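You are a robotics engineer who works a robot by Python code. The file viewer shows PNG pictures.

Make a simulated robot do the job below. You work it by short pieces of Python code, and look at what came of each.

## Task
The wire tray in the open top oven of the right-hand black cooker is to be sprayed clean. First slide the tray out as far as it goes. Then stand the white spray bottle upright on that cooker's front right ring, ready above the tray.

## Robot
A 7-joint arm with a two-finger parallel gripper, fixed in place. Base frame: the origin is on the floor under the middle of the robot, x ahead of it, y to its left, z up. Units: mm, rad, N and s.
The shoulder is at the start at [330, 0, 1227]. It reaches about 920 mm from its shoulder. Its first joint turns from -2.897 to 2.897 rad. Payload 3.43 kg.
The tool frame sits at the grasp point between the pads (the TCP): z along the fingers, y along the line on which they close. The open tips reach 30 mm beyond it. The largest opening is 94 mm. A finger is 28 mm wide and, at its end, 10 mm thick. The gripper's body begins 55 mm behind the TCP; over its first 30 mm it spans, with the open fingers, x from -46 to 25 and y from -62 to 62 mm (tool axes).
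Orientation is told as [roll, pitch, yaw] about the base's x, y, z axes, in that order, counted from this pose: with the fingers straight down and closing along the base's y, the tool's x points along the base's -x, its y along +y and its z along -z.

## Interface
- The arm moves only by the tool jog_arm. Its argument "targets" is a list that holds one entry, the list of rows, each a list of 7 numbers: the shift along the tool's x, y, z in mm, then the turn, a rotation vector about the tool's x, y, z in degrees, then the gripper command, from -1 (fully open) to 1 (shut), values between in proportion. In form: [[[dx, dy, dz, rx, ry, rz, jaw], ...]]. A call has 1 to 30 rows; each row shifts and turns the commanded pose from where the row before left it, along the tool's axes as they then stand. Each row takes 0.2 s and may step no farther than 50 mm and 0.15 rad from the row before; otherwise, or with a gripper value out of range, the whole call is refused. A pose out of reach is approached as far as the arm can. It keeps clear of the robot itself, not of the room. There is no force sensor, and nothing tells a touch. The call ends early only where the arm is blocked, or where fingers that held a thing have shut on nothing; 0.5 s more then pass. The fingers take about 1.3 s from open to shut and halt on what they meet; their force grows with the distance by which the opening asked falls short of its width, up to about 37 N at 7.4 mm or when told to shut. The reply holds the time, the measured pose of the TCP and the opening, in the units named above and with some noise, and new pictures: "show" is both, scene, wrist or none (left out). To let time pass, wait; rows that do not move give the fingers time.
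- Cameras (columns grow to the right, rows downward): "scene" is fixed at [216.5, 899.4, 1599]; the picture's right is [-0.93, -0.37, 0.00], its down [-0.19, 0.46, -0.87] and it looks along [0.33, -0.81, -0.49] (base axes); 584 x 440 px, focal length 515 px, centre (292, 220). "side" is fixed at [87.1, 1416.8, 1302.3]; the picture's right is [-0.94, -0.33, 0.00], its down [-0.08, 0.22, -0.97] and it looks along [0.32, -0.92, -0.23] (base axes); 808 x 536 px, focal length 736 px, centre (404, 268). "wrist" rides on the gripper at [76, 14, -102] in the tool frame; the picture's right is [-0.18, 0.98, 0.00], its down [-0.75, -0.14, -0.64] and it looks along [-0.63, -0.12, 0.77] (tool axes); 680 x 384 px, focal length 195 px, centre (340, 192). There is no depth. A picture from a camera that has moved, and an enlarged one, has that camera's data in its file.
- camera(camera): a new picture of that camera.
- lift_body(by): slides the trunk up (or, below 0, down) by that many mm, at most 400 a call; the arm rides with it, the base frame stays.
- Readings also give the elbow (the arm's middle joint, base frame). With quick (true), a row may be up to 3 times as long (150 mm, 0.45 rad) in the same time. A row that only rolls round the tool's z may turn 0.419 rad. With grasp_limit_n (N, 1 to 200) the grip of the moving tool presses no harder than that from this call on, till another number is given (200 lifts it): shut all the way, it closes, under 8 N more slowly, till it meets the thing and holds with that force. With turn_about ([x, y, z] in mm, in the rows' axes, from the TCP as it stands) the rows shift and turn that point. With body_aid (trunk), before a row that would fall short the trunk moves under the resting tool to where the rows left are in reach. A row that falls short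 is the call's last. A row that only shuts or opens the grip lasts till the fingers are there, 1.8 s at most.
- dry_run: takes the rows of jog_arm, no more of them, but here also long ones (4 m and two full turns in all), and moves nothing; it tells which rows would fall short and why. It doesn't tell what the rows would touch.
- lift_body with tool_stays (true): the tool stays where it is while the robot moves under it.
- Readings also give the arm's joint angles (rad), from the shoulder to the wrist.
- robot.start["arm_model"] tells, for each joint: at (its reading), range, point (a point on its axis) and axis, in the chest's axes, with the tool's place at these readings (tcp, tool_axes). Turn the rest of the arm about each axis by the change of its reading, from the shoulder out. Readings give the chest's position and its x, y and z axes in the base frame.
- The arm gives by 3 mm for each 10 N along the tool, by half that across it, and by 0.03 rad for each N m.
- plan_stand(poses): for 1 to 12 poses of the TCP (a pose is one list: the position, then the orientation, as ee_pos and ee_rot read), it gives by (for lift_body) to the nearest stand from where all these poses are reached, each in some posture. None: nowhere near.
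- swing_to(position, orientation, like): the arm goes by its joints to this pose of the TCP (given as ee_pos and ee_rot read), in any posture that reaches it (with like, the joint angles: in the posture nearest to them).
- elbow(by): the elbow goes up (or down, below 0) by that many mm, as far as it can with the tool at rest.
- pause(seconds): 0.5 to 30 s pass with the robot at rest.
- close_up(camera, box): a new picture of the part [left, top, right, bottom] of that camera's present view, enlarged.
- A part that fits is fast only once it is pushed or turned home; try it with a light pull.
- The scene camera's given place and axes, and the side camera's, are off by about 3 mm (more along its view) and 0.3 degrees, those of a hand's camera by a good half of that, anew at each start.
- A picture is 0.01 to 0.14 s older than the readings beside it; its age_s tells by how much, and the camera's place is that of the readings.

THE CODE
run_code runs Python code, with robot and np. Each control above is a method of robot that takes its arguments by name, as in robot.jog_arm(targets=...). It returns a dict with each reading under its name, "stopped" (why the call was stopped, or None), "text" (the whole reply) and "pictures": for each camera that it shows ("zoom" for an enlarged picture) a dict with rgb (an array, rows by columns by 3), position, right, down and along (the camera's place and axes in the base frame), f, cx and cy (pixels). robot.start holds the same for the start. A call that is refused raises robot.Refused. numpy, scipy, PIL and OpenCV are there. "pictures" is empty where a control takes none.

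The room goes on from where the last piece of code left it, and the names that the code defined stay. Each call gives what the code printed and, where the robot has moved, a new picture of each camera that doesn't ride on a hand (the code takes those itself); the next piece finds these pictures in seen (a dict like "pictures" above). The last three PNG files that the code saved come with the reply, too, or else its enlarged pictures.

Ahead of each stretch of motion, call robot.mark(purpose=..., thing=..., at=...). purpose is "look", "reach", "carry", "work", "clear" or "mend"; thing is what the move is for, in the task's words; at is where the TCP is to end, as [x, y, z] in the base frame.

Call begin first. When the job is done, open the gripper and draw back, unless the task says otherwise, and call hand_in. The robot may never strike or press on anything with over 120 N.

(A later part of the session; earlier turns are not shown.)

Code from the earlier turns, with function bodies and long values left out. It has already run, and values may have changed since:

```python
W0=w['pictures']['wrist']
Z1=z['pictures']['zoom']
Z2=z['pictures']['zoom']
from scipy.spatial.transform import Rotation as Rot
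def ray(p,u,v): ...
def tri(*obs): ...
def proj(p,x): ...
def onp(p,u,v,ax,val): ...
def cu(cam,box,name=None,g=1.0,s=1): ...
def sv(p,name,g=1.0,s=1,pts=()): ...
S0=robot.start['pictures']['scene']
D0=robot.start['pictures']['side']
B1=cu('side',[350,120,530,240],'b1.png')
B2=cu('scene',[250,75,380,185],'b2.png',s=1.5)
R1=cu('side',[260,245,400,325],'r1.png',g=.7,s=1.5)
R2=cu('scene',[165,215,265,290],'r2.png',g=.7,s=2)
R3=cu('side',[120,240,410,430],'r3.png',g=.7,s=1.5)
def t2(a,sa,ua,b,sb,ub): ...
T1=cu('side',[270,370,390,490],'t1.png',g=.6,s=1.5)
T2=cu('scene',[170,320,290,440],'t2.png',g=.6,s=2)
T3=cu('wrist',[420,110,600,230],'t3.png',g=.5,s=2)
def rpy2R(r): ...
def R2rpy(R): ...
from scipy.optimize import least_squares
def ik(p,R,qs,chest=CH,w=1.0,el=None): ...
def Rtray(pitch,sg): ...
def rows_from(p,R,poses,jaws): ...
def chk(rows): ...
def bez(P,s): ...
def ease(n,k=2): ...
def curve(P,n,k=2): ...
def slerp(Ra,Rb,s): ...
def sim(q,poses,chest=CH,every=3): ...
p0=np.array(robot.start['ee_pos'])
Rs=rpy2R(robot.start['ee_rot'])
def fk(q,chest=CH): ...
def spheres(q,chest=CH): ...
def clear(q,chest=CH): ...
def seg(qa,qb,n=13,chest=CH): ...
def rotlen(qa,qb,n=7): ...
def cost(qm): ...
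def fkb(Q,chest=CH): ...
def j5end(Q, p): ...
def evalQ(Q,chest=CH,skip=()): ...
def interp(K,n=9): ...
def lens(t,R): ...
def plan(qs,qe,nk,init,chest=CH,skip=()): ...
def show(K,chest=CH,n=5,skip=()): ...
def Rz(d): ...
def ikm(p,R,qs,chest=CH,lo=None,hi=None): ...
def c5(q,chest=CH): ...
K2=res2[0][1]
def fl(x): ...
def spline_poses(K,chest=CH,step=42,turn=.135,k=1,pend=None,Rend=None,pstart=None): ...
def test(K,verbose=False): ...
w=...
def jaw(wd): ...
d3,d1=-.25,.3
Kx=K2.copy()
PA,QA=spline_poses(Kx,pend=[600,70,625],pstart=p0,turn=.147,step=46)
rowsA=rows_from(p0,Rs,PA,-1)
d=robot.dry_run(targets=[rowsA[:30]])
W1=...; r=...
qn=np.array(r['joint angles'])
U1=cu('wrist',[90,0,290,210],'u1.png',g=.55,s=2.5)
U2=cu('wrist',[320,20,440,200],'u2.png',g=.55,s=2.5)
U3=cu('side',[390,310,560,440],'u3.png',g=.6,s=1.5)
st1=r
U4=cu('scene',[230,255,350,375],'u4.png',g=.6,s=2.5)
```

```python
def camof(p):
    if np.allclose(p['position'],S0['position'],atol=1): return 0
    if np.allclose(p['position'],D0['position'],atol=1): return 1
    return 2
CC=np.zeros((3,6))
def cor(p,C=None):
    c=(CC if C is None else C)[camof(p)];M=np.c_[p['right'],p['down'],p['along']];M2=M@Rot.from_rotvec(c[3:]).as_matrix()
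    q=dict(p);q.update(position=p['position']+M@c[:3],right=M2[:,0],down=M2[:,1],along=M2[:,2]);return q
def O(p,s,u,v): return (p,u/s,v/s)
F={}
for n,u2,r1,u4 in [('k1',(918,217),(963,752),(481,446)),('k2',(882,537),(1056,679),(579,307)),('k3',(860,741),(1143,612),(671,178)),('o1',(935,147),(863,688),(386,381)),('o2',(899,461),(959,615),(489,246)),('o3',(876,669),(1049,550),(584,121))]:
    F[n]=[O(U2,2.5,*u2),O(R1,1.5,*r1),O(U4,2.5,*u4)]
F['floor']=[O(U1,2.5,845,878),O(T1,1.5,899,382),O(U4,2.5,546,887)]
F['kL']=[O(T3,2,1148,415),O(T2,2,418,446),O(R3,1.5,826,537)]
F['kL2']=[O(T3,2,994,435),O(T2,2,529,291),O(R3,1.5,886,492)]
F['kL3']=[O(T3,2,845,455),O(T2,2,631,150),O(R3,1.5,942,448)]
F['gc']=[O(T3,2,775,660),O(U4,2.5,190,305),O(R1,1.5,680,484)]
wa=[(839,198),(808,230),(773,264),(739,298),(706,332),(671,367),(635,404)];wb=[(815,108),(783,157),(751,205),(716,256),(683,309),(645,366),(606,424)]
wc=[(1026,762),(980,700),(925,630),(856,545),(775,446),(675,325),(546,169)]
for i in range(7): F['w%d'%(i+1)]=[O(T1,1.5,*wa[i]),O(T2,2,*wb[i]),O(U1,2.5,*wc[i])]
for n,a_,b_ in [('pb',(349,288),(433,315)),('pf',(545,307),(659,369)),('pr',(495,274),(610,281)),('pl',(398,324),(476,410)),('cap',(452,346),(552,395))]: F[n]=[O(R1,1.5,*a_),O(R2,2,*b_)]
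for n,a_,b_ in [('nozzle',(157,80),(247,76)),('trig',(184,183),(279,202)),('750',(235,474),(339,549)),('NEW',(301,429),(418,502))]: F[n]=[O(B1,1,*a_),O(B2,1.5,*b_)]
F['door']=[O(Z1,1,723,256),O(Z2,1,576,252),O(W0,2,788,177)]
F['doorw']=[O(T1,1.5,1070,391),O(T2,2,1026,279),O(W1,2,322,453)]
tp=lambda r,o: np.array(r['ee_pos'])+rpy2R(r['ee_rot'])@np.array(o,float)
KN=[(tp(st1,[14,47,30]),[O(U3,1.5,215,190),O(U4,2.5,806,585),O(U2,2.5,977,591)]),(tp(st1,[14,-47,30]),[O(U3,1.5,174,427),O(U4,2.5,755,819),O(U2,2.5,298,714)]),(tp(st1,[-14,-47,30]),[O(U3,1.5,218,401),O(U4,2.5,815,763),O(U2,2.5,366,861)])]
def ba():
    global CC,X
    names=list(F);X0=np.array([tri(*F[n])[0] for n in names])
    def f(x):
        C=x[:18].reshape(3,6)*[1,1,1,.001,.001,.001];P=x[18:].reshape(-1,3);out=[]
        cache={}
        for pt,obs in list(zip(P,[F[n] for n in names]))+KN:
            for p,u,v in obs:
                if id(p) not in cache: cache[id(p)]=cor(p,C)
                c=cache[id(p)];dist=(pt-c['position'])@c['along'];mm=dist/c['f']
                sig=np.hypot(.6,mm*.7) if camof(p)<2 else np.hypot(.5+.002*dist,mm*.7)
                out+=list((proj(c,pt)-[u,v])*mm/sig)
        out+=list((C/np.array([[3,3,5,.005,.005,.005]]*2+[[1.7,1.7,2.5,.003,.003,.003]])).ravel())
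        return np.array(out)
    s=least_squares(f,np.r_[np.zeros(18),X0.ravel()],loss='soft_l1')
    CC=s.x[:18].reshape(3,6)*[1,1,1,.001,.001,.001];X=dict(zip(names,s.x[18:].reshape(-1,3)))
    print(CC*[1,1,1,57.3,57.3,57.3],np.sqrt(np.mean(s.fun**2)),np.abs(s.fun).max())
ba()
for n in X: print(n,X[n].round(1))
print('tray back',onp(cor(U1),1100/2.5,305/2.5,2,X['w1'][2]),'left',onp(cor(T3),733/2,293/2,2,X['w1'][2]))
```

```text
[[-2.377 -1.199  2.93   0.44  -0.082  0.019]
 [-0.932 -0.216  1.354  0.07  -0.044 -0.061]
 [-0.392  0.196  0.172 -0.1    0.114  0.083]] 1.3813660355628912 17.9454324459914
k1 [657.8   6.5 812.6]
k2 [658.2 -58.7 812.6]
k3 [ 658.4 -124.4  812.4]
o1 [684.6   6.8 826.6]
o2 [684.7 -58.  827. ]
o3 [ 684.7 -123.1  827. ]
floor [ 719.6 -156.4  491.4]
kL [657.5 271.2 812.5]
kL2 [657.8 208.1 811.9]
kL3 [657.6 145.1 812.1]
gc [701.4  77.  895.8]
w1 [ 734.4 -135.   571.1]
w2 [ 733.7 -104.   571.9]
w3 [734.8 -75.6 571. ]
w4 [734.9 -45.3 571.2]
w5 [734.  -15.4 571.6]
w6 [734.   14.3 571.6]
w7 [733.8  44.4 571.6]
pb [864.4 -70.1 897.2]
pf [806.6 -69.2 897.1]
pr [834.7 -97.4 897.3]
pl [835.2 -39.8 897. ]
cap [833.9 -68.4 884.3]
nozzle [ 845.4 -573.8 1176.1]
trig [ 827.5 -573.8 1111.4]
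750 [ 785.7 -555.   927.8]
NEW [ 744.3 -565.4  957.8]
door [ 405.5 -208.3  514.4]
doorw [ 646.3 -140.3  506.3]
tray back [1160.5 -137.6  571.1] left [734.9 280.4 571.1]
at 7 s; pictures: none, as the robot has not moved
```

```python
cmd=[PA[29][0].copy(),PA[29][1].copy()]
def go(poses,jaws,dry=True,**kw):
    global r
    rows=rows_from(cmd[0],cmd[1],poses,jaws);chk(rows)
    if dry:
        d=robot.dry_run(targets=[rows])['text'];print(d)
        if 'every row' not in d: return None
    r=robot.jog_arm(targets=[rows],**kw);print(r['text'].split('joints allow')[0].split('trunk travel')[0],'stopped:',r['stopped'],'chest',r['chest position'])
    if r['stopped'] is None: cmd[0]=np.array(poses[-1][0],float);cmd[1]=poses[-1][1]
    else: cmd[0]=np.array(r['ee_pos']);cmd[1]=rpy2R(r['ee_rot'])
    print('pos err',(np.array(r['ee_pos'])-poses[-1][0]).round(1),'rot err deg',np.degrees(Rot.from_matrix(rpy2R(r['ee_rot'])@poses[-1][1].T).as_rotvec()).round(2))
    return r
Rt=Rtray(10,1);pg=np.array([720.4,74.3,573.9])
n=13
ps=curve([cmd[0],[580,45,650],[620,74.3,590],pg],n,2)
poses=[(p,slerp(cmd[1],Rt,e/.6)) for p,e in zip(ps,ease(n))]
q=np.array(r['joint angles']);Q=[]
for p,R in poses: q,e=ik(p,R,q);Q.append(q)
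print(evalQ(np.array(Q))[3].min(0).round());print(np.round(ps))
robot.mark(purpose='reach',thing='wire tray',at=fl(pg))
go(poses,jaw(40))
W2=robot.camera(camera='wrist')['pictures']['wrist'];sv(W2,'w2.png',.6,2)
V1=cu('side',[270,360,450,490],'v1.png',g=.6,s=1.5)
```

```text
[218. 428. 447. 518. 520.  66.  54. -10.  54.]
[[549.  -7. 726.]
 [554.   1. 713.]
 [563.  14. 694.]
 [573.  25. 676.]
 [585.  36. 657.]
 [598.  46. 640.]
 [614.  55. 623.]
 [631.  63. 608.]
 [652.  68. 596.]
 [673.  72. 586.]
 [697.  74. 579.]
 [712.  74. 575.]
 [720.  74. 574.]]
n 13 max step 24.3 max turn 0.068
every row is in reach
clock: 10.3
ee_pos: [721.3, 72.8, 575.1]
ee_rot: [1.396, 0.001, -1.575]
width: 39.8
joint angles: [-0.349, -0.202, -0.127, 1.243, 0.984, 0.578, 0.735]
elbow: [292.7, -10.6, 858.9]
 stopped: None chest [329.6, 0.3, 1227.0]
pos err [ 0.9 -1.5  1.2] rot err deg [ 0.06  0.01 -0.24]
at 10 s; pictures: scene, side, w2.png, v1.png
```

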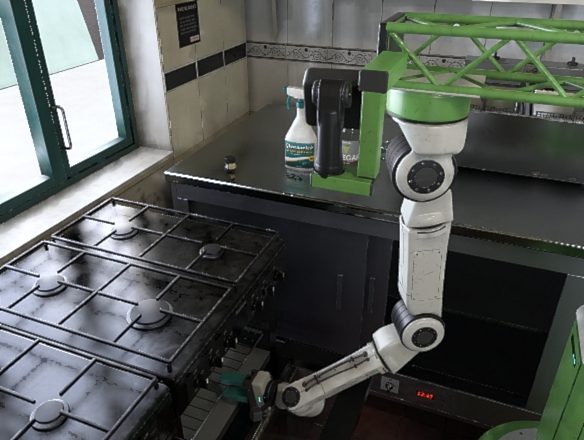

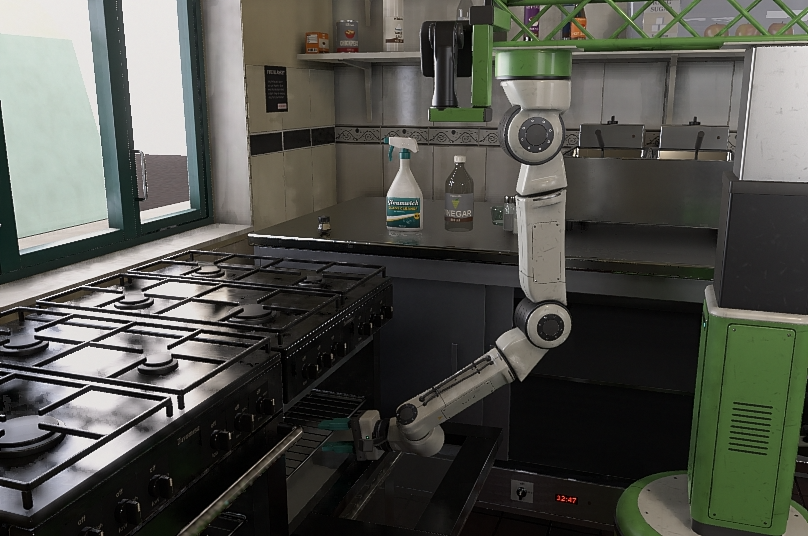

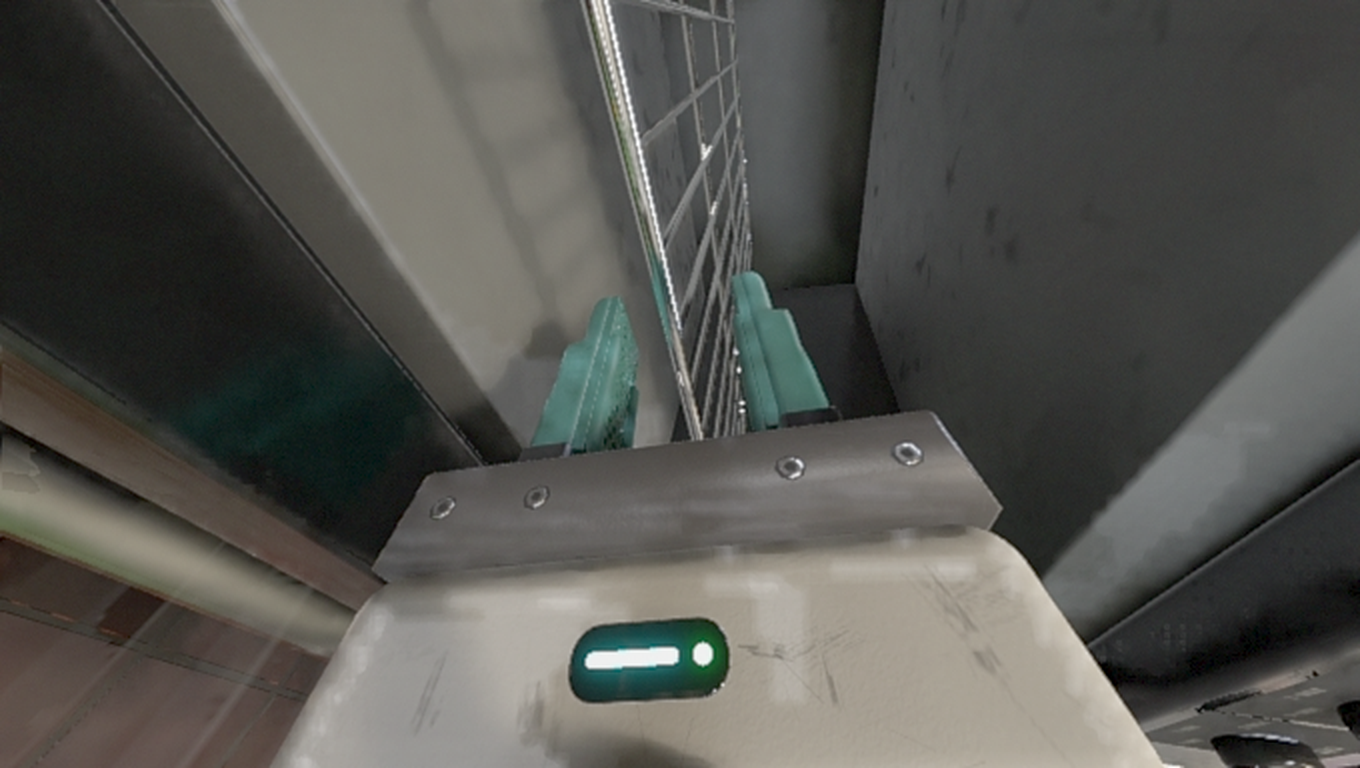

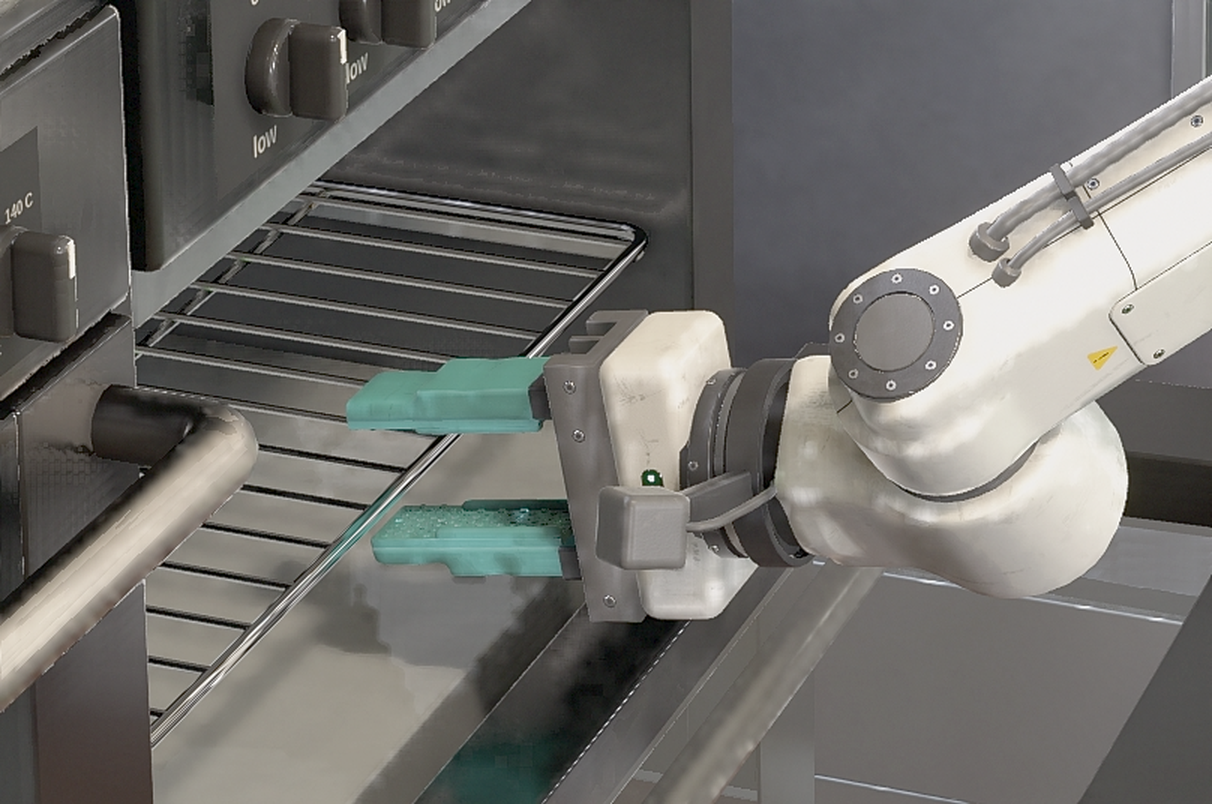

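```python
print(onp(cor(W2),597/2,5/2,0,734.2),onp(cor(W2),692/2,420/2,0,734.2))
print(robot.dry_run(targets=[rows_from(cmd[0],cmd[1],[(pg-[d,0,0],Rt) for d in range(20,401,20)],1)])['text'])
robot.mark(purpose='reach',thing='wire tray',at=fl(pg))
go([(pg,Rt)],1,dry=False,grasp_limit_n=25)
if 2<r['width']<12:
    robot.mark(purpose='work',thing='wire tray',at=fl(pg-[170,0,0]))
    go([(pg-[170*e,0,0],Rt) for e in ease(12)],1)
W3=robot.camera(camera='wrist')['pictures']['wrist'];sv(W3,'w3.png',.6,2)
V2=cu('side',[290,360,520,510],'v2.png',g=.6,s=1.5)
```

```text
[734.2 159.7 571.1] [734.2  30.4 569.9]
every row is in reach
n 1 max step 0.0 max turn 0.0
clock: 12.7
ee_pos: [718.5, 74.3, 572.0]
ee_rot: [1.4, 0.0, -1.573]
width: 8.6
joint angles: [-0.354, -0.199, -0.127, 1.23, 0.976, 0.59, 0.744]
elbow: [291.7, -9.8, 855.7]
 stopped: None chest [329.9, 0.4, 1226.8]
pos err [-1.9  0.  -1.9] rot err deg [-0.   -0.21 -0.13]
n 12 max step 17.0 max turn 0.0
every row is in reach
clock: 15.5
ee_pos: [550.2, 73.5, 573.8]
ee_rot: [1.398, -0.002, -1.575]
width: 8.6
joint angles: [-0.387, -0.511, -0.284, 1.398, 0.969, 0.831, 0.752]
elbow: [186.6, -46.9, 885.6]
 stopped: None chest [329.9, 0.3, 1226.8]
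pos err [-0.2 -0.8 -0.1] rot err deg [-0.11 -0.1  -0.24]
at 16 s; pictures: scene, side, w3.png, v2.png
```

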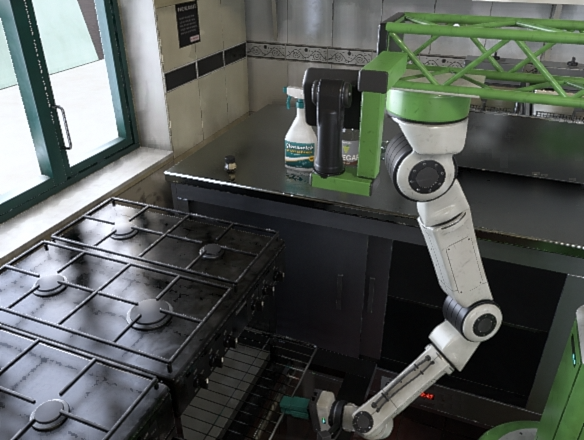

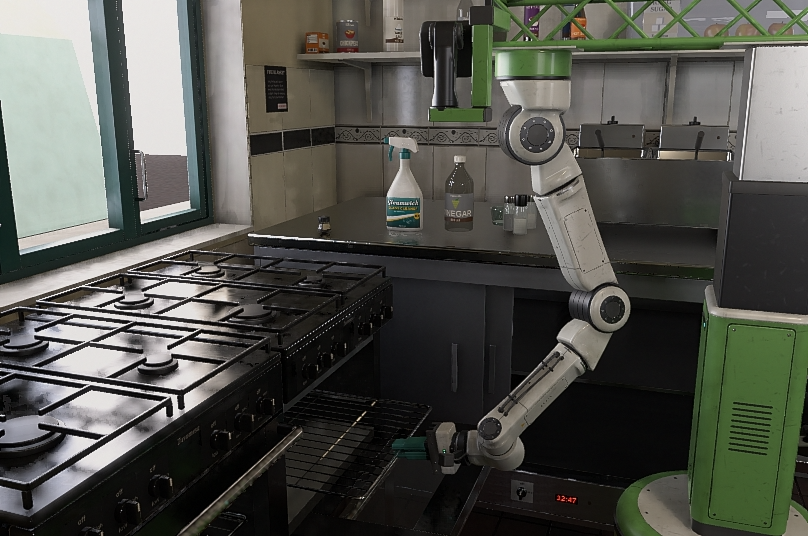

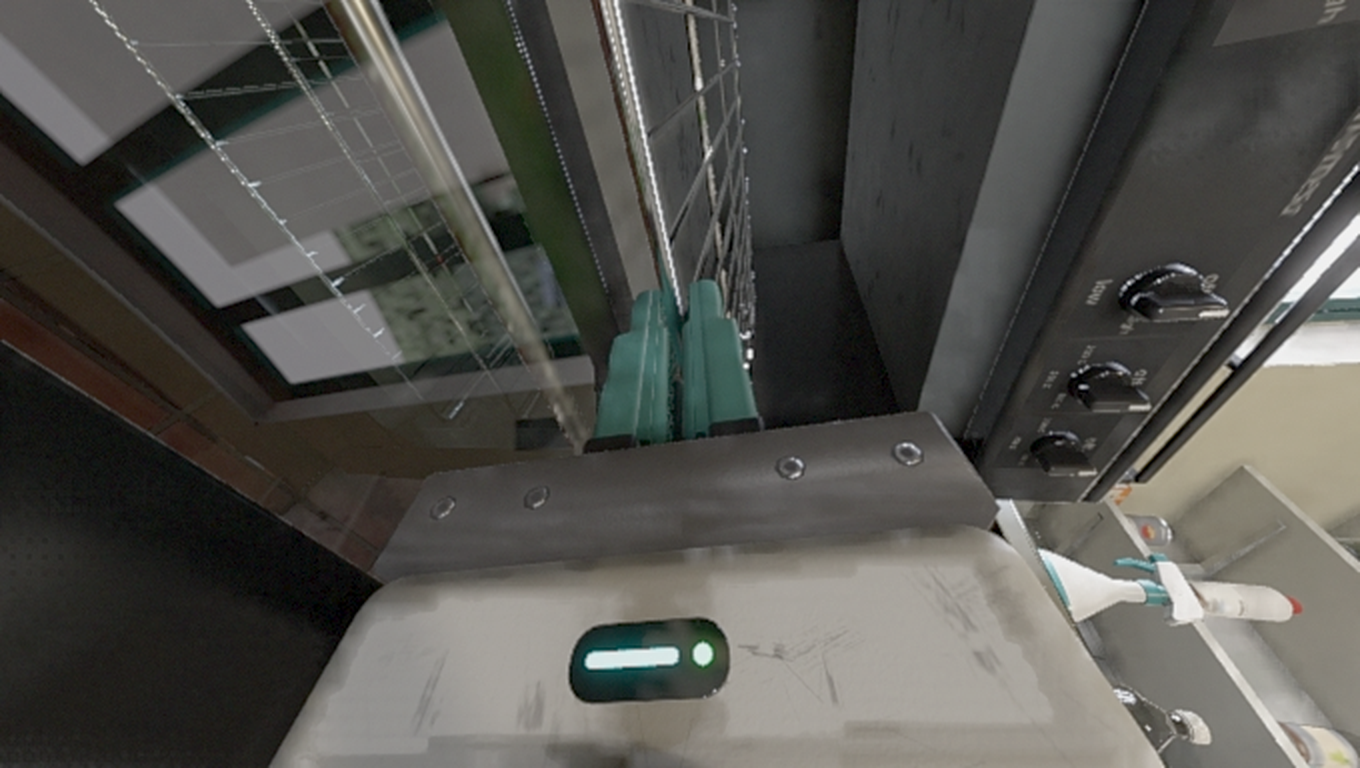

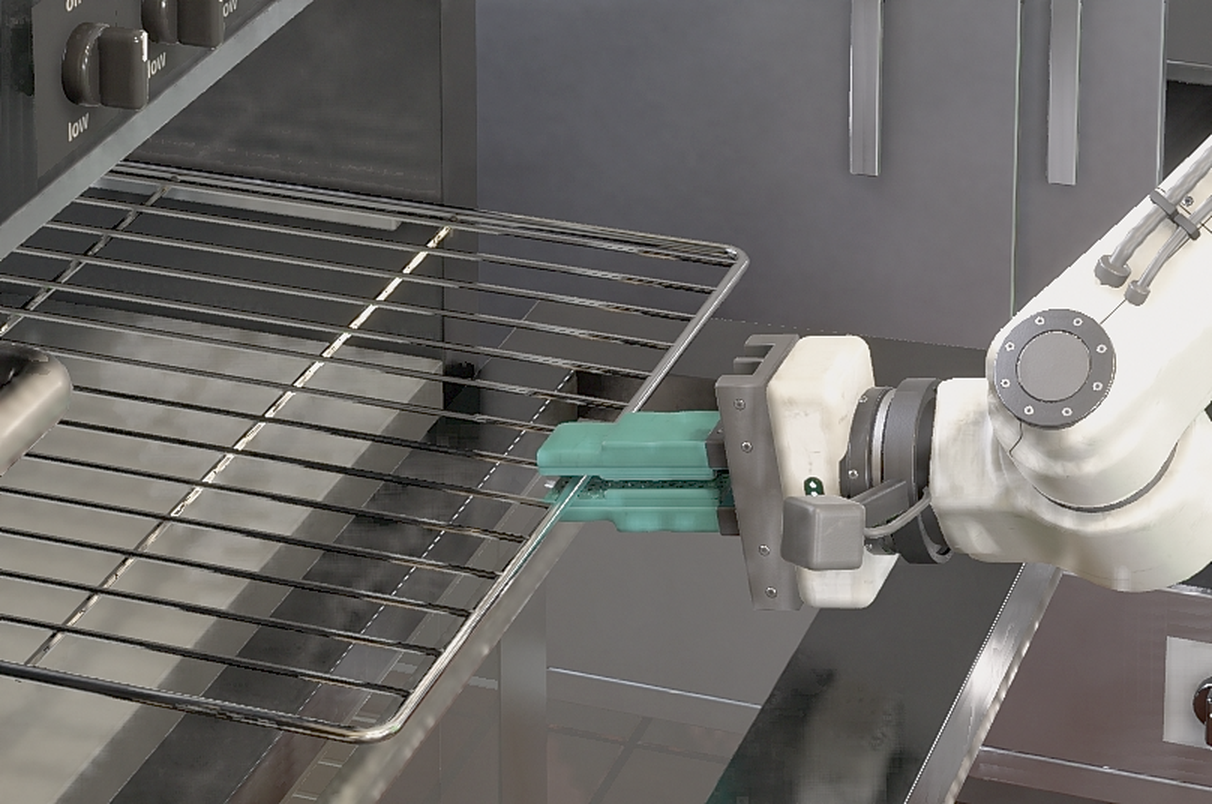

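```python
BW3=cu('wrist',[505,255,625,325],None)
robot.mark(purpose='work',thing='wire tray',at=fl(pg-[300,0,0]))
d=170
while d<325:
    poses=[(pg-[d+10,0,0],Rt),(pg-[d+20,0,0],Rt)];d+=20
    r=robot.jog_arm(targets=[rows_from(cmd[0],cmd[1],poses,1)]);cmd[0]=poses[-1][0]
    e=np.array(r['ee_pos'])-cmd[0];print(d,r['clock'],e.round(1),r['width'],r['ee_rot'],r['stopped'])
    if r['stopped'] or e[0]>2.5 or r['width']<8.1 or abs(e[2])>3: break
W4=robot.camera(camera='wrist')['pictures']['wrist'];sv(W4,'w4.png',.6,2)
V3=cu('side',[290,360,520,510],'v3.png',g=.6,s=1.5)
sv(BW3,'bw3.png',1,2)
```

```text
190 16.3 [ 1.2 -0.4 -0.5] 8.5 [1.398, -0.002, -1.575] None
210 17.0 [ 0.3 -0.5 -1.1] 8.5 [1.398, -0.002, -1.575] None
230 17.7 [-0.3 -0.7  0. ] 8.5 [1.398, -0.002, -1.573] None
250 18.4 [ 0.2 -0.1 -1.4] 8.5 [1.399, -0.001, -1.575] None
270 19.6 [4.  0.5 0.2] 6.0 [1.393, -0.001, -1.573] None
at 20 s; pictures: scene, side, w4.png, v3.png, bw3.png
```

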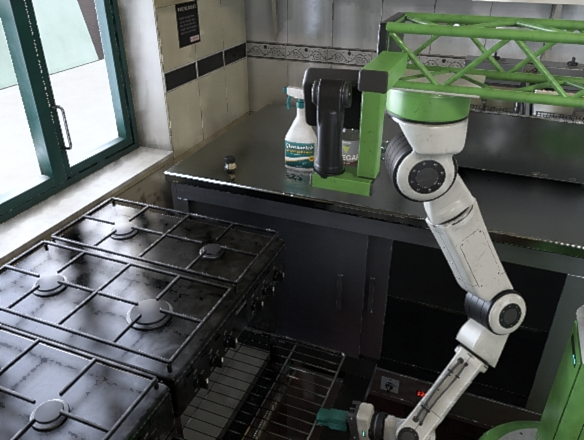

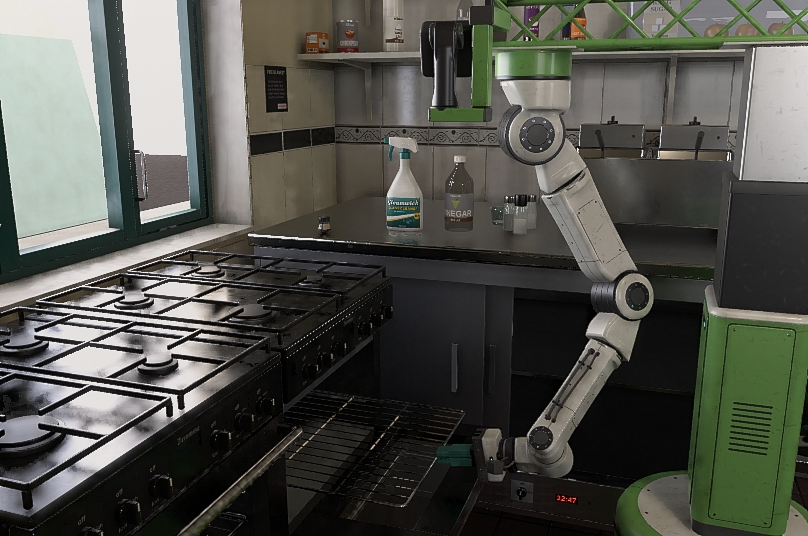

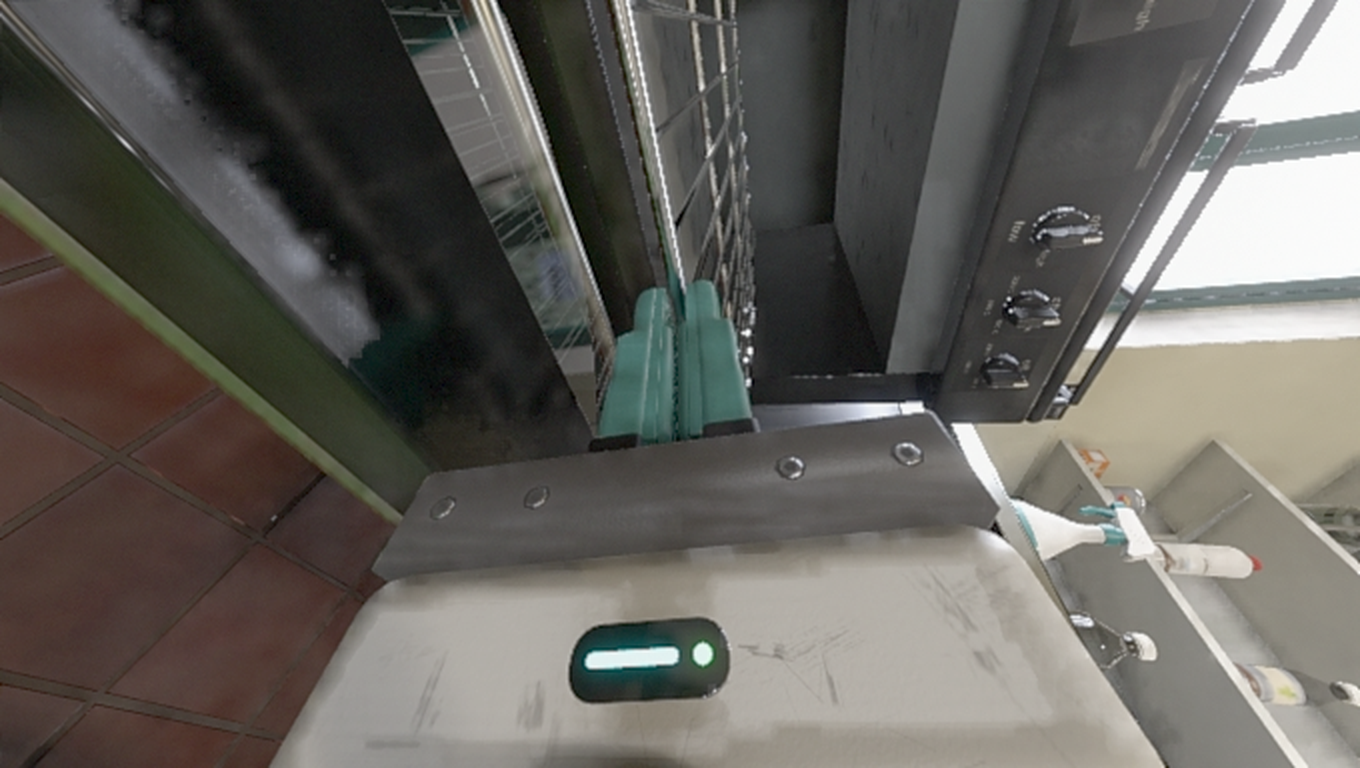

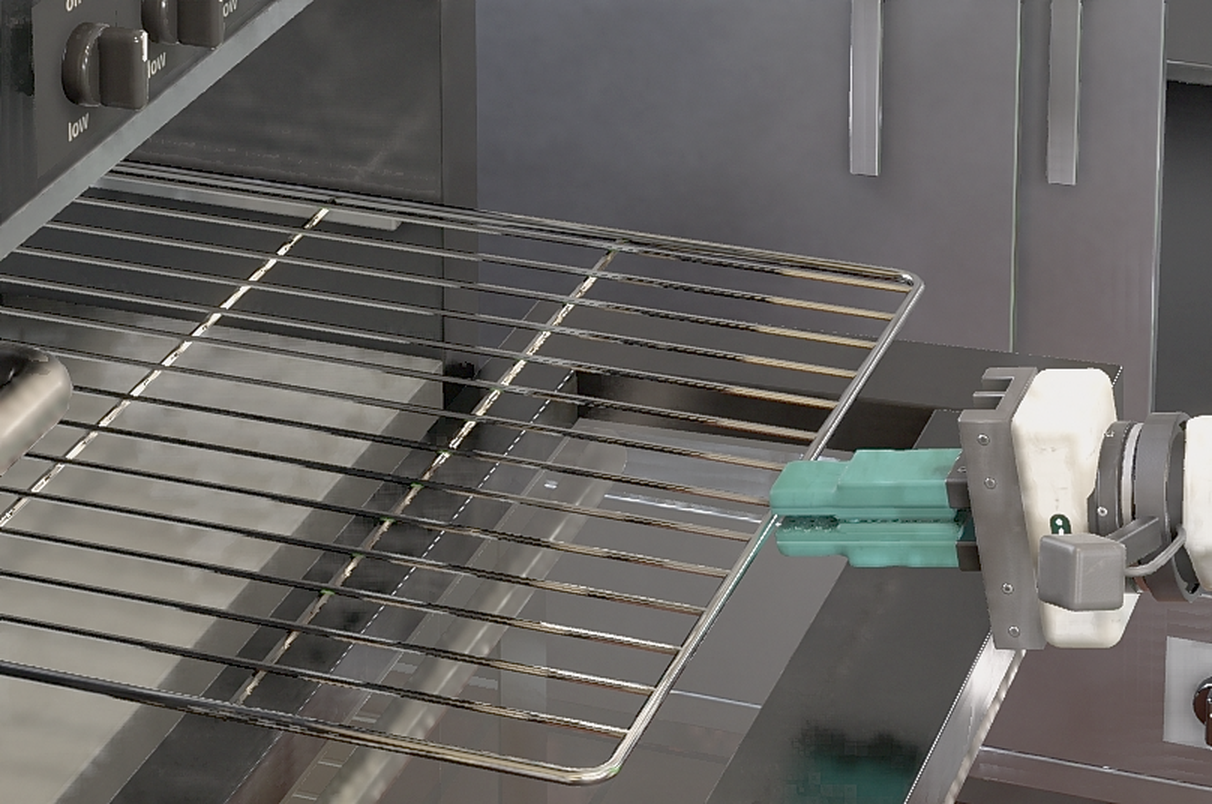

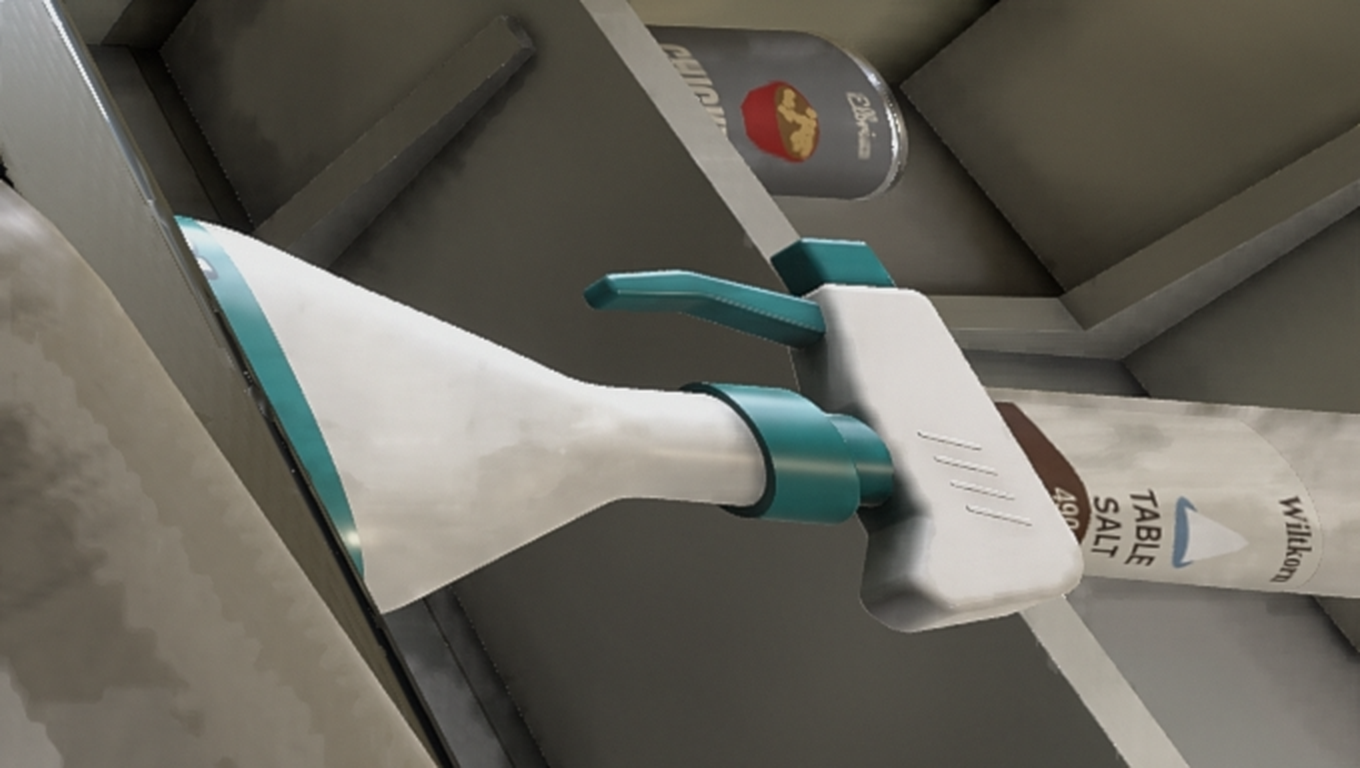

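```python
for V,pts in((V2,[(738,268),(410,712)]),(V3,[(913,294),(628,748)])):
    print([onp(cor(V),u/1.5,v/1.5,2,571.5) for u,v in pts])
st4=r;print(r['text'])
B3=cu('side',[365,130,445,190],'b3.png',s=1.5)
B4=cu('side',[365,180,445,240],'b4.png',s=1.5)
B5=cu('scene',[270,82,330,127],'b5.png',s=2,g=1.5)
```

```text
[array([ 566. , -132.2,  571.5]), array([563.4, 265.9, 571.5])]
[array([ 484.8, -131.8,  571.5]), array([482.7, 262.6, 571.5])]
clock: 19.6
ee_pos: [454.4, 74.8, 574.1]
ee_rot: [1.393, -0.001, -1.573]
width: 6.0
joint angles: [-0.384, -0.635, -0.405, 1.374, 0.915, 1.007, 0.805]
elbow: [146.4, -58.5, 909.5]
joints allow a turn about the tool's z of: [2.269, -4.712]
trunk travel left (down, up): [-422.0, 188.0]
chest position: [329.8, 0.4, 1226.9]
chest axes: [[1.0, 0.0001, -0.0003], [-0.0001, 1.0, 0.0], [0.0003, 0.0, 1.0]]
at 20 s; pictures: b3.png, b4.png, b5.png
```

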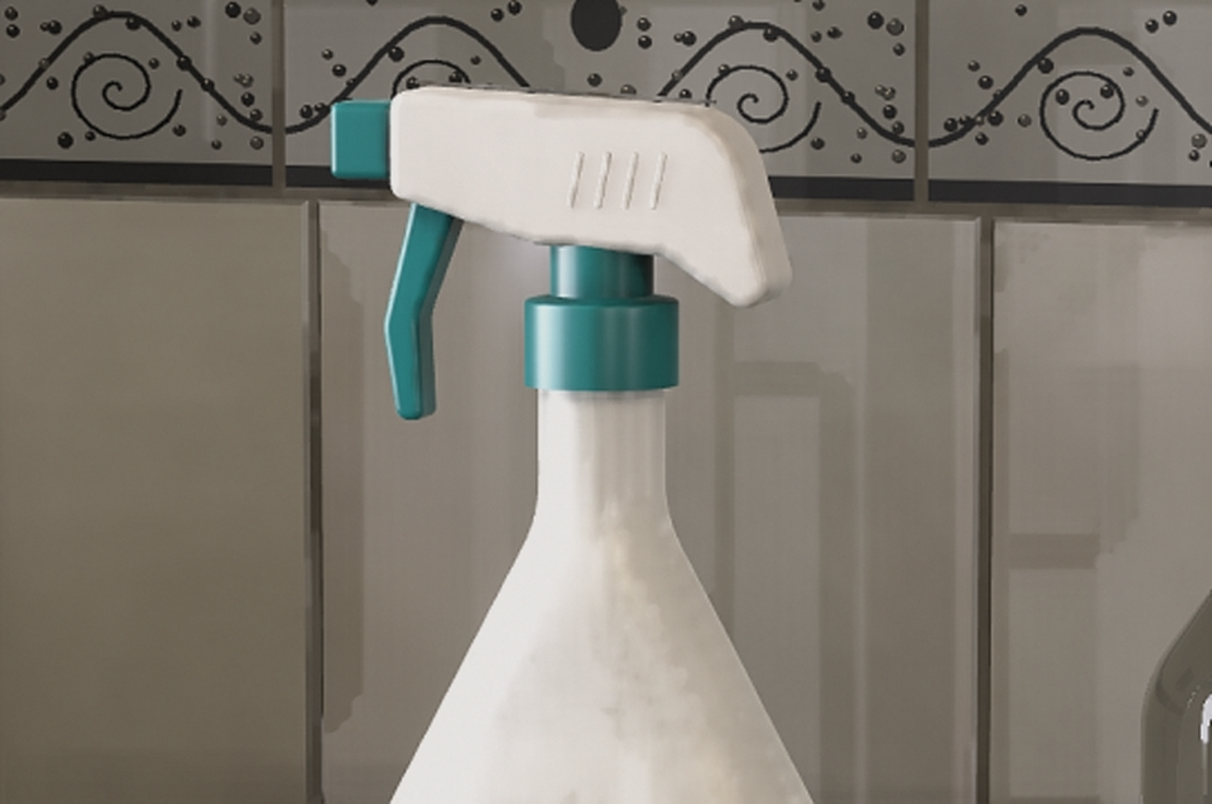

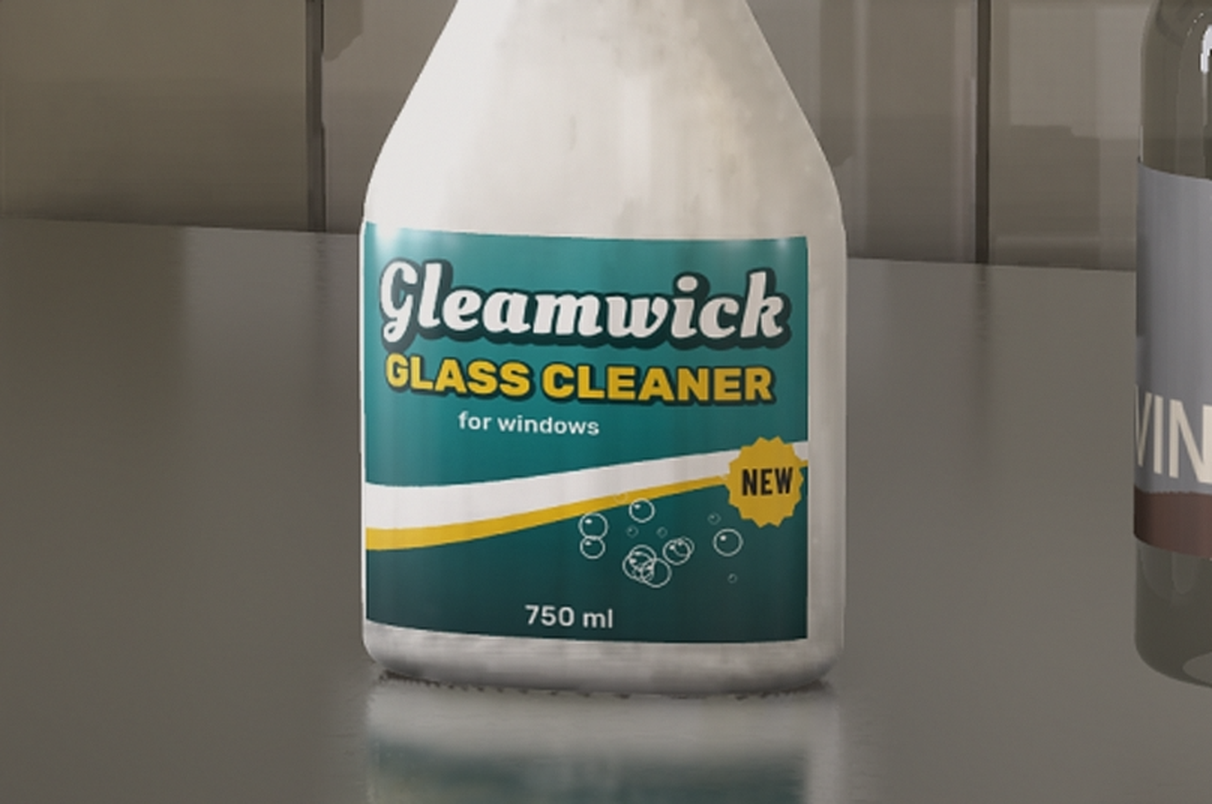

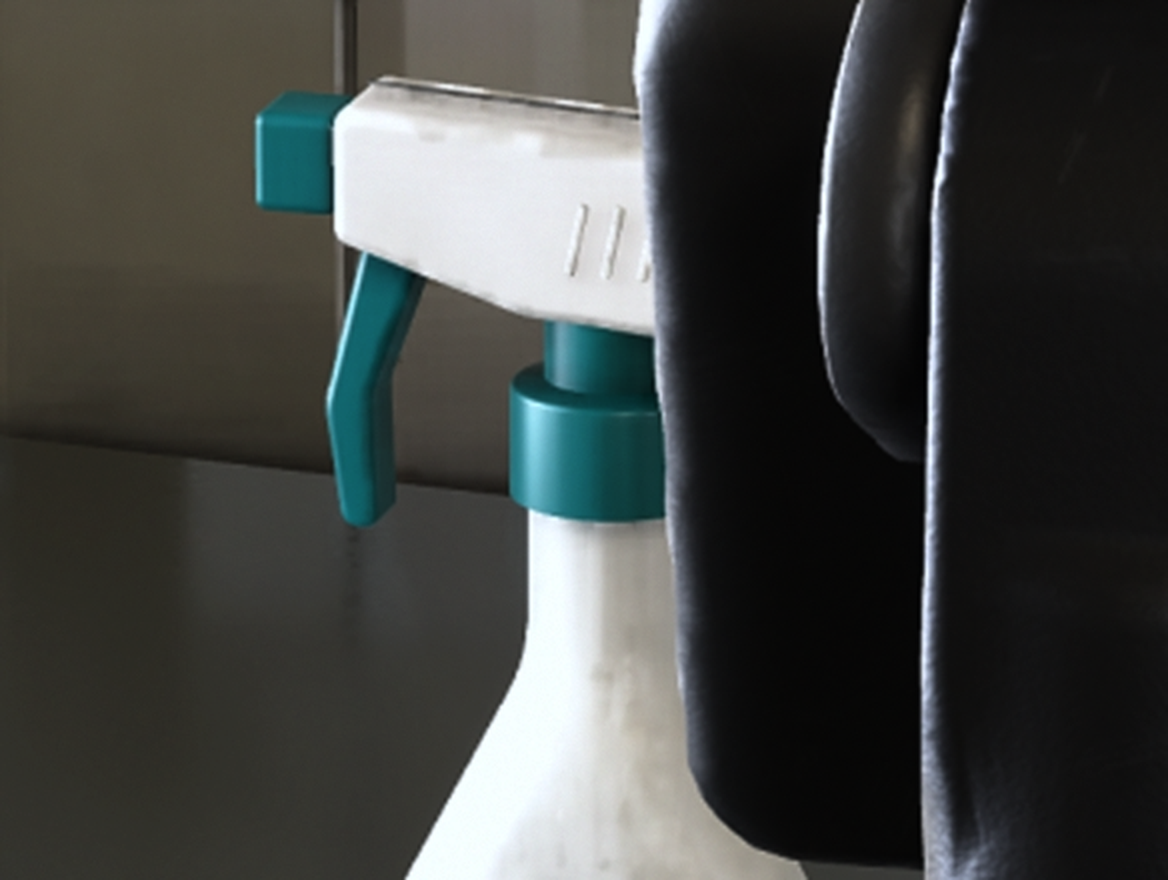

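```python
del F['gc'];del F['nozzle']
F['r1t']=[O(B3,1.5,582,153),O(B5,2,583,206),O(BW3,2,981,447)]
F['r1b']=[O(B3,1.5,572,207),O(B5,2,570,275),O(BW3,2,919,434)]
F['r4t']=[O(B3,1.5,663,153),O(BW3,2,1031,523)]
F['r4b']=[O(B3,1.5,654,208),O(BW3,2,967,509)]
F['nt']=[O(B3,1.5,332,103),O(B5,2,257,117),O(BW3,2,865,241)]
F['nb']=[O(B3,1.5,332,177),O(B5,2,257,206),O(BW3,2,801,239)]
F['trig']=[O(B3,1.5,415,417),O(B5,2,368,516),O(BW3,2,600,293)]
F['colb']=[O(B3,1.5,602,386),O(BW3,2,712,450)]
ba()
for n in ['r1t','r1b','r4t','r4b','nt','nb','trig','colb','750','NEW','pb','pf','pl','pr','cap']: print(n,X[n].round(1))
def tc(*obs): return tri(*[(cor(p),u,v) for p,u,v in obs])
print('tail',tc(O(B3,1.5,760,303),O(BW3,2,885,612)))
cb=X['colb']
def side_at(p,s,u,v,c):
    o,d=ray(cor(p),u/s,v/s);n=np.r_[(c-o)[:2],0];return (o+d*((c-o)@n)/(d@n)).round(1)
for nm,(p,u,v) in dict(colL=(B3,525,340),colR=(B3,679,340),coltop=(B3,602,299),neckL=(B3,538,490),neckR=(B3,666,490),headtop=(B3,602,95),headbot=(B3,602,245),bodyL=(B4,363,640),bodyR=(B4,845,650),baseL=(B4,385,672),baseR=(B4,822,680)).items(): print(nm,side_at(p,1.5,u,v,cb))
print('base front',onp(cor(B4),570/1.5,691/1.5,1,X['750'][1]-4))
print('vinegar cap',tc(O(B1,1,493,175),O(W3,2,1190,725),O(W4,2,1142,647)))
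```

```text
[[-2.268 -0.916  2.246  0.459 -0.104 -0.057]
 [-0.654 -0.525  0.966  0.062 -0.063 -0.111]
 [-0.422  0.219  0.12  -0.076  0.112  0.067]] 1.2890027290513069 18.025519304776502
r1t [ 789.9 -572.5 1167.5]
r1b [ 792.2 -572.8 1156.2]
r4t [ 772.3 -574.5 1167.9]
r4b [ 774.4 -574.8 1156.3]
nt [ 846.1 -572.4 1176.4]
nb [ 846.2 -572.6 1161.5]
trig [ 830.3 -580.3 1110.4]
colb [ 790.4 -587.4 1117.5]
750 [ 786.7 -556.   927.6]
NEW [ 745.4 -566.5  957.7]
pb [864.6 -69.6 897.2]
pf [806.8 -68.9 897.1]
pl [835.3 -39.4 897. ]
pr [835.  -97.1 897.3]
cap [834.2 -68.1 884.3]
tail (array([ 755. , -592.2, 1135.8]), [1.4, 1.4])
colL [ 805.9 -582.  1127.2]
colR [ 774.9 -592.8 1127.3]
coltop [ 790.4 -587.4 1135.9]
neckL [ 803.3 -582.9 1095.4]
neckR [ 777.4 -592.  1095.4]
headtop [ 790.5 -587.4 1178.8]
headbot [ 790.4 -587.4 1147.3]
bodyL [ 839.3 -570.3  917.1]
bodyR [ 740.  -605.1  915. ]
baseL [ 834.8 -571.8  910. ]
baseR [ 744.6 -603.4  908.4]
base front [ 787.7 -560.   910.8]
vinegar cap (array([ 641.7, -637.1, 1117. ]), [1.2, 1.8, 1.5])
at 20 s; pictures: none, as the robot has not moved
```

```python
OBS={'counter':([-900,-1100,0],[1200,-375,912]),'fryer':([-400,-1100,900],[385,-695,1170]),'shakers':([430,-820,900],[590,-640,1020]),
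 'vinegar':([598,-680,900],[685,-594,1075]),'vcap':([620,-660,900],[663,-615,1130]),'bottle':([735,-625,900],[850,-550,1180]),'cooker':([683,-215,760],[1250,1000,900]),'knobs':([655,-140,785],[700,1000,825]),
 'door':([403,-212,470],[700,350,515]),'tray':([480,-145,565],[740,290,576]),'column':([-300,-120,0],[0,120,1500])}
OL=np.array([v[0] for v in OBS.values()],float);OH=np.array([v[1] for v in OBS.values()],float);ON=list(OBS)
def Rb(hd,pitch,up=1):
    a=np.radians(pitch);z=np.array([np.cos(a),0,-np.sin(a)]);x=up*np.array([np.sin(a),0,np.cos(a)]);return Rz(hd)@np.c_[x,np.cross(z,x),z]
bax=np.array([790.4,-587.4,0]);ring=np.array([835.3,-68.7,897.2])
def tcp_for(axis,hd,z): return np.r_[axis[:2],z]-12*Rz(hd)[:,0]
qc=np.array(st4['joint angles'])
for up,pit in((1,20),(1,30),(-1,45)):
    print(up,pit)
    for sd in ([1.1,1.1,0,1,1.8,1.4,1.5],[1.1,1.1,0,1,-1.8,1.4,1.5],[1.1,1.1,0,1,1.3,-1.4,1.5],[1.1,1.1,0,1,-1.3,-1.4,1.5],[1.1,1.1,0,1,1.8,1.4,-1.5]):
        q,e=ikm(tcp_for(bax,7.5,1167),Rb(7.5,pit,up),np.array(sd))
        q2,e2=ikm(tcp_for(ring,45,1154),Rb(45,pit,up),q)
        print('  ',q.round(2),round(e,1),fk(q)[2][3].round(),'|',q2.round(2),round(e2,1),fk(q2)[2][3].round())
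```

```text
1 20
   [ 1.6   1.4  -1.09  1.13  2.02 -0.98  2.32] 0.0 [ 353. -369. 1182.] | [ 1.48  1.88 -1.66  2.24  2.37 -0.11  2.51] 0.2 [ 397. -350. 1336.]
   [ 1.26  1.19 -0.15  0.67 -1.84  1.42 -1.2 ] 0.0 [ 445. -339. 1123.] | [ 0.94  0.68 -0.47  1.89 -1.78  1.5  -0.56] 0.0 [ 495. -199.  959.]
   [ 1.2   1.12 -0.13  1.14  1.2  -1.51  2.35] 0.0 [ 462. -324. 1101.] | [ 0.8   0.59 -0.38  2.29  1.25 -1.63  2.92] 0.3 [ 504. -160.  940.]
   [ 0.81  1.79  1.86  0.74 -0.71 -1.63  1.51] 0.1 [ 556. -288. 1296.] | [-0.29  2.11  1.93  1.91 -1.08 -1.91  0.87] 0.1 [ 651.   60. 1407.]
   [ 0.75  1.76  2.09  1.1   2.28  1.69 -2.  ] 0.1 [ 576. -274. 1280.] | [-0.35  2.08  2.04  2.28  2.05  1.98 -2.63] 0.2 [ 653.   84. 1392.]
1 30
   [ 1.57  1.49 -1.17  1.1   1.97 -1.05  2.41] 0.0 [ 364. -371. 1214.] | [ 1.43  2.05 -1.7   2.22  2.4  -0.17  2.6 ] 0.3 [ 412. -323. 1394.]
   [ 1.27  1.27 -0.25  0.63 -1.92  1.47 -1.14] 0.0 [ 445. -346. 1152.] | [ 1.06  0.85 -0.68  1.87 -1.75  1.51 -0.44] 0.0 [ 494. -248. 1003.]
   [ 1.28  1.21 -0.37  1.11  1.25 -1.51  2.43] 0.0 [ 447. -340. 1129.] | [ 0.71  0.67 -0.32  2.27  1.21 -1.83  2.98] 0.5 [ 533. -161.  959.]
   [ 0.78  1.77  1.73  0.68 -0.77 -1.62  1.61] 0.1 [ 561. -284. 1296.] | [-0.4   2.05  1.78  1.89 -1.13 -1.87  0.97] 0.1 [ 650.   94. 1393.]
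   [ 0.74  1.79  2.03  1.08  2.14  1.65 -1.94] 0.1 [ 577. -271. 1293.] | [-0.44  2.05  1.9   2.26  1.97  1.9  -2.54] 0.2 [ 648.  111. 1388.]
-1 45
   [0.73 1.78 1.87 0.97 1.99 1.63 1.34] 0.1 [ 578. -269. 1294.] | [-0.55  1.99  1.71  2.22  1.83  1.81  0.73] 0.1 [ 641.  146. 1372.]
   [ 1.27  1.43 -0.44  0.48 -1.97  1.53  2.04] 0.1 [ 455. -350. 1209.] | [ 1.12  1.1  -0.88  1.81 -1.7   1.55  2.83] 0.2 [ 505. -294. 1080.]
   [ 1.34  1.39 -0.72  0.99  1.38 -1.51 -0.64] 0.0 [ 437. -355. 1188.] | [ 1.18  1.11 -0.99  2.22  1.43 -1.51  0.07] 0.1 [ 488. -304. 1081.]
   [ 1.34  1.39 -0.71  0.99  1.38 -1.51 -0.64] 0.0 [ 437. -355. 1188.] | [ 1.18  1.11 -0.99  2.22  1.43 -1.51  0.07] 0.1 [ 488. -304. 1081.]
   [ 1.48  1.59 -1.21  0.99  1.85 -1.24 -0.65] 0.0 [ 399. -366. 1247.] | [ 1.4   1.67 -1.42  2.22  1.69 -0.85  0.07] 0.1 [ 430. -356. 1268.]
at 20 s; pictures: none, as the robot has not moved
```

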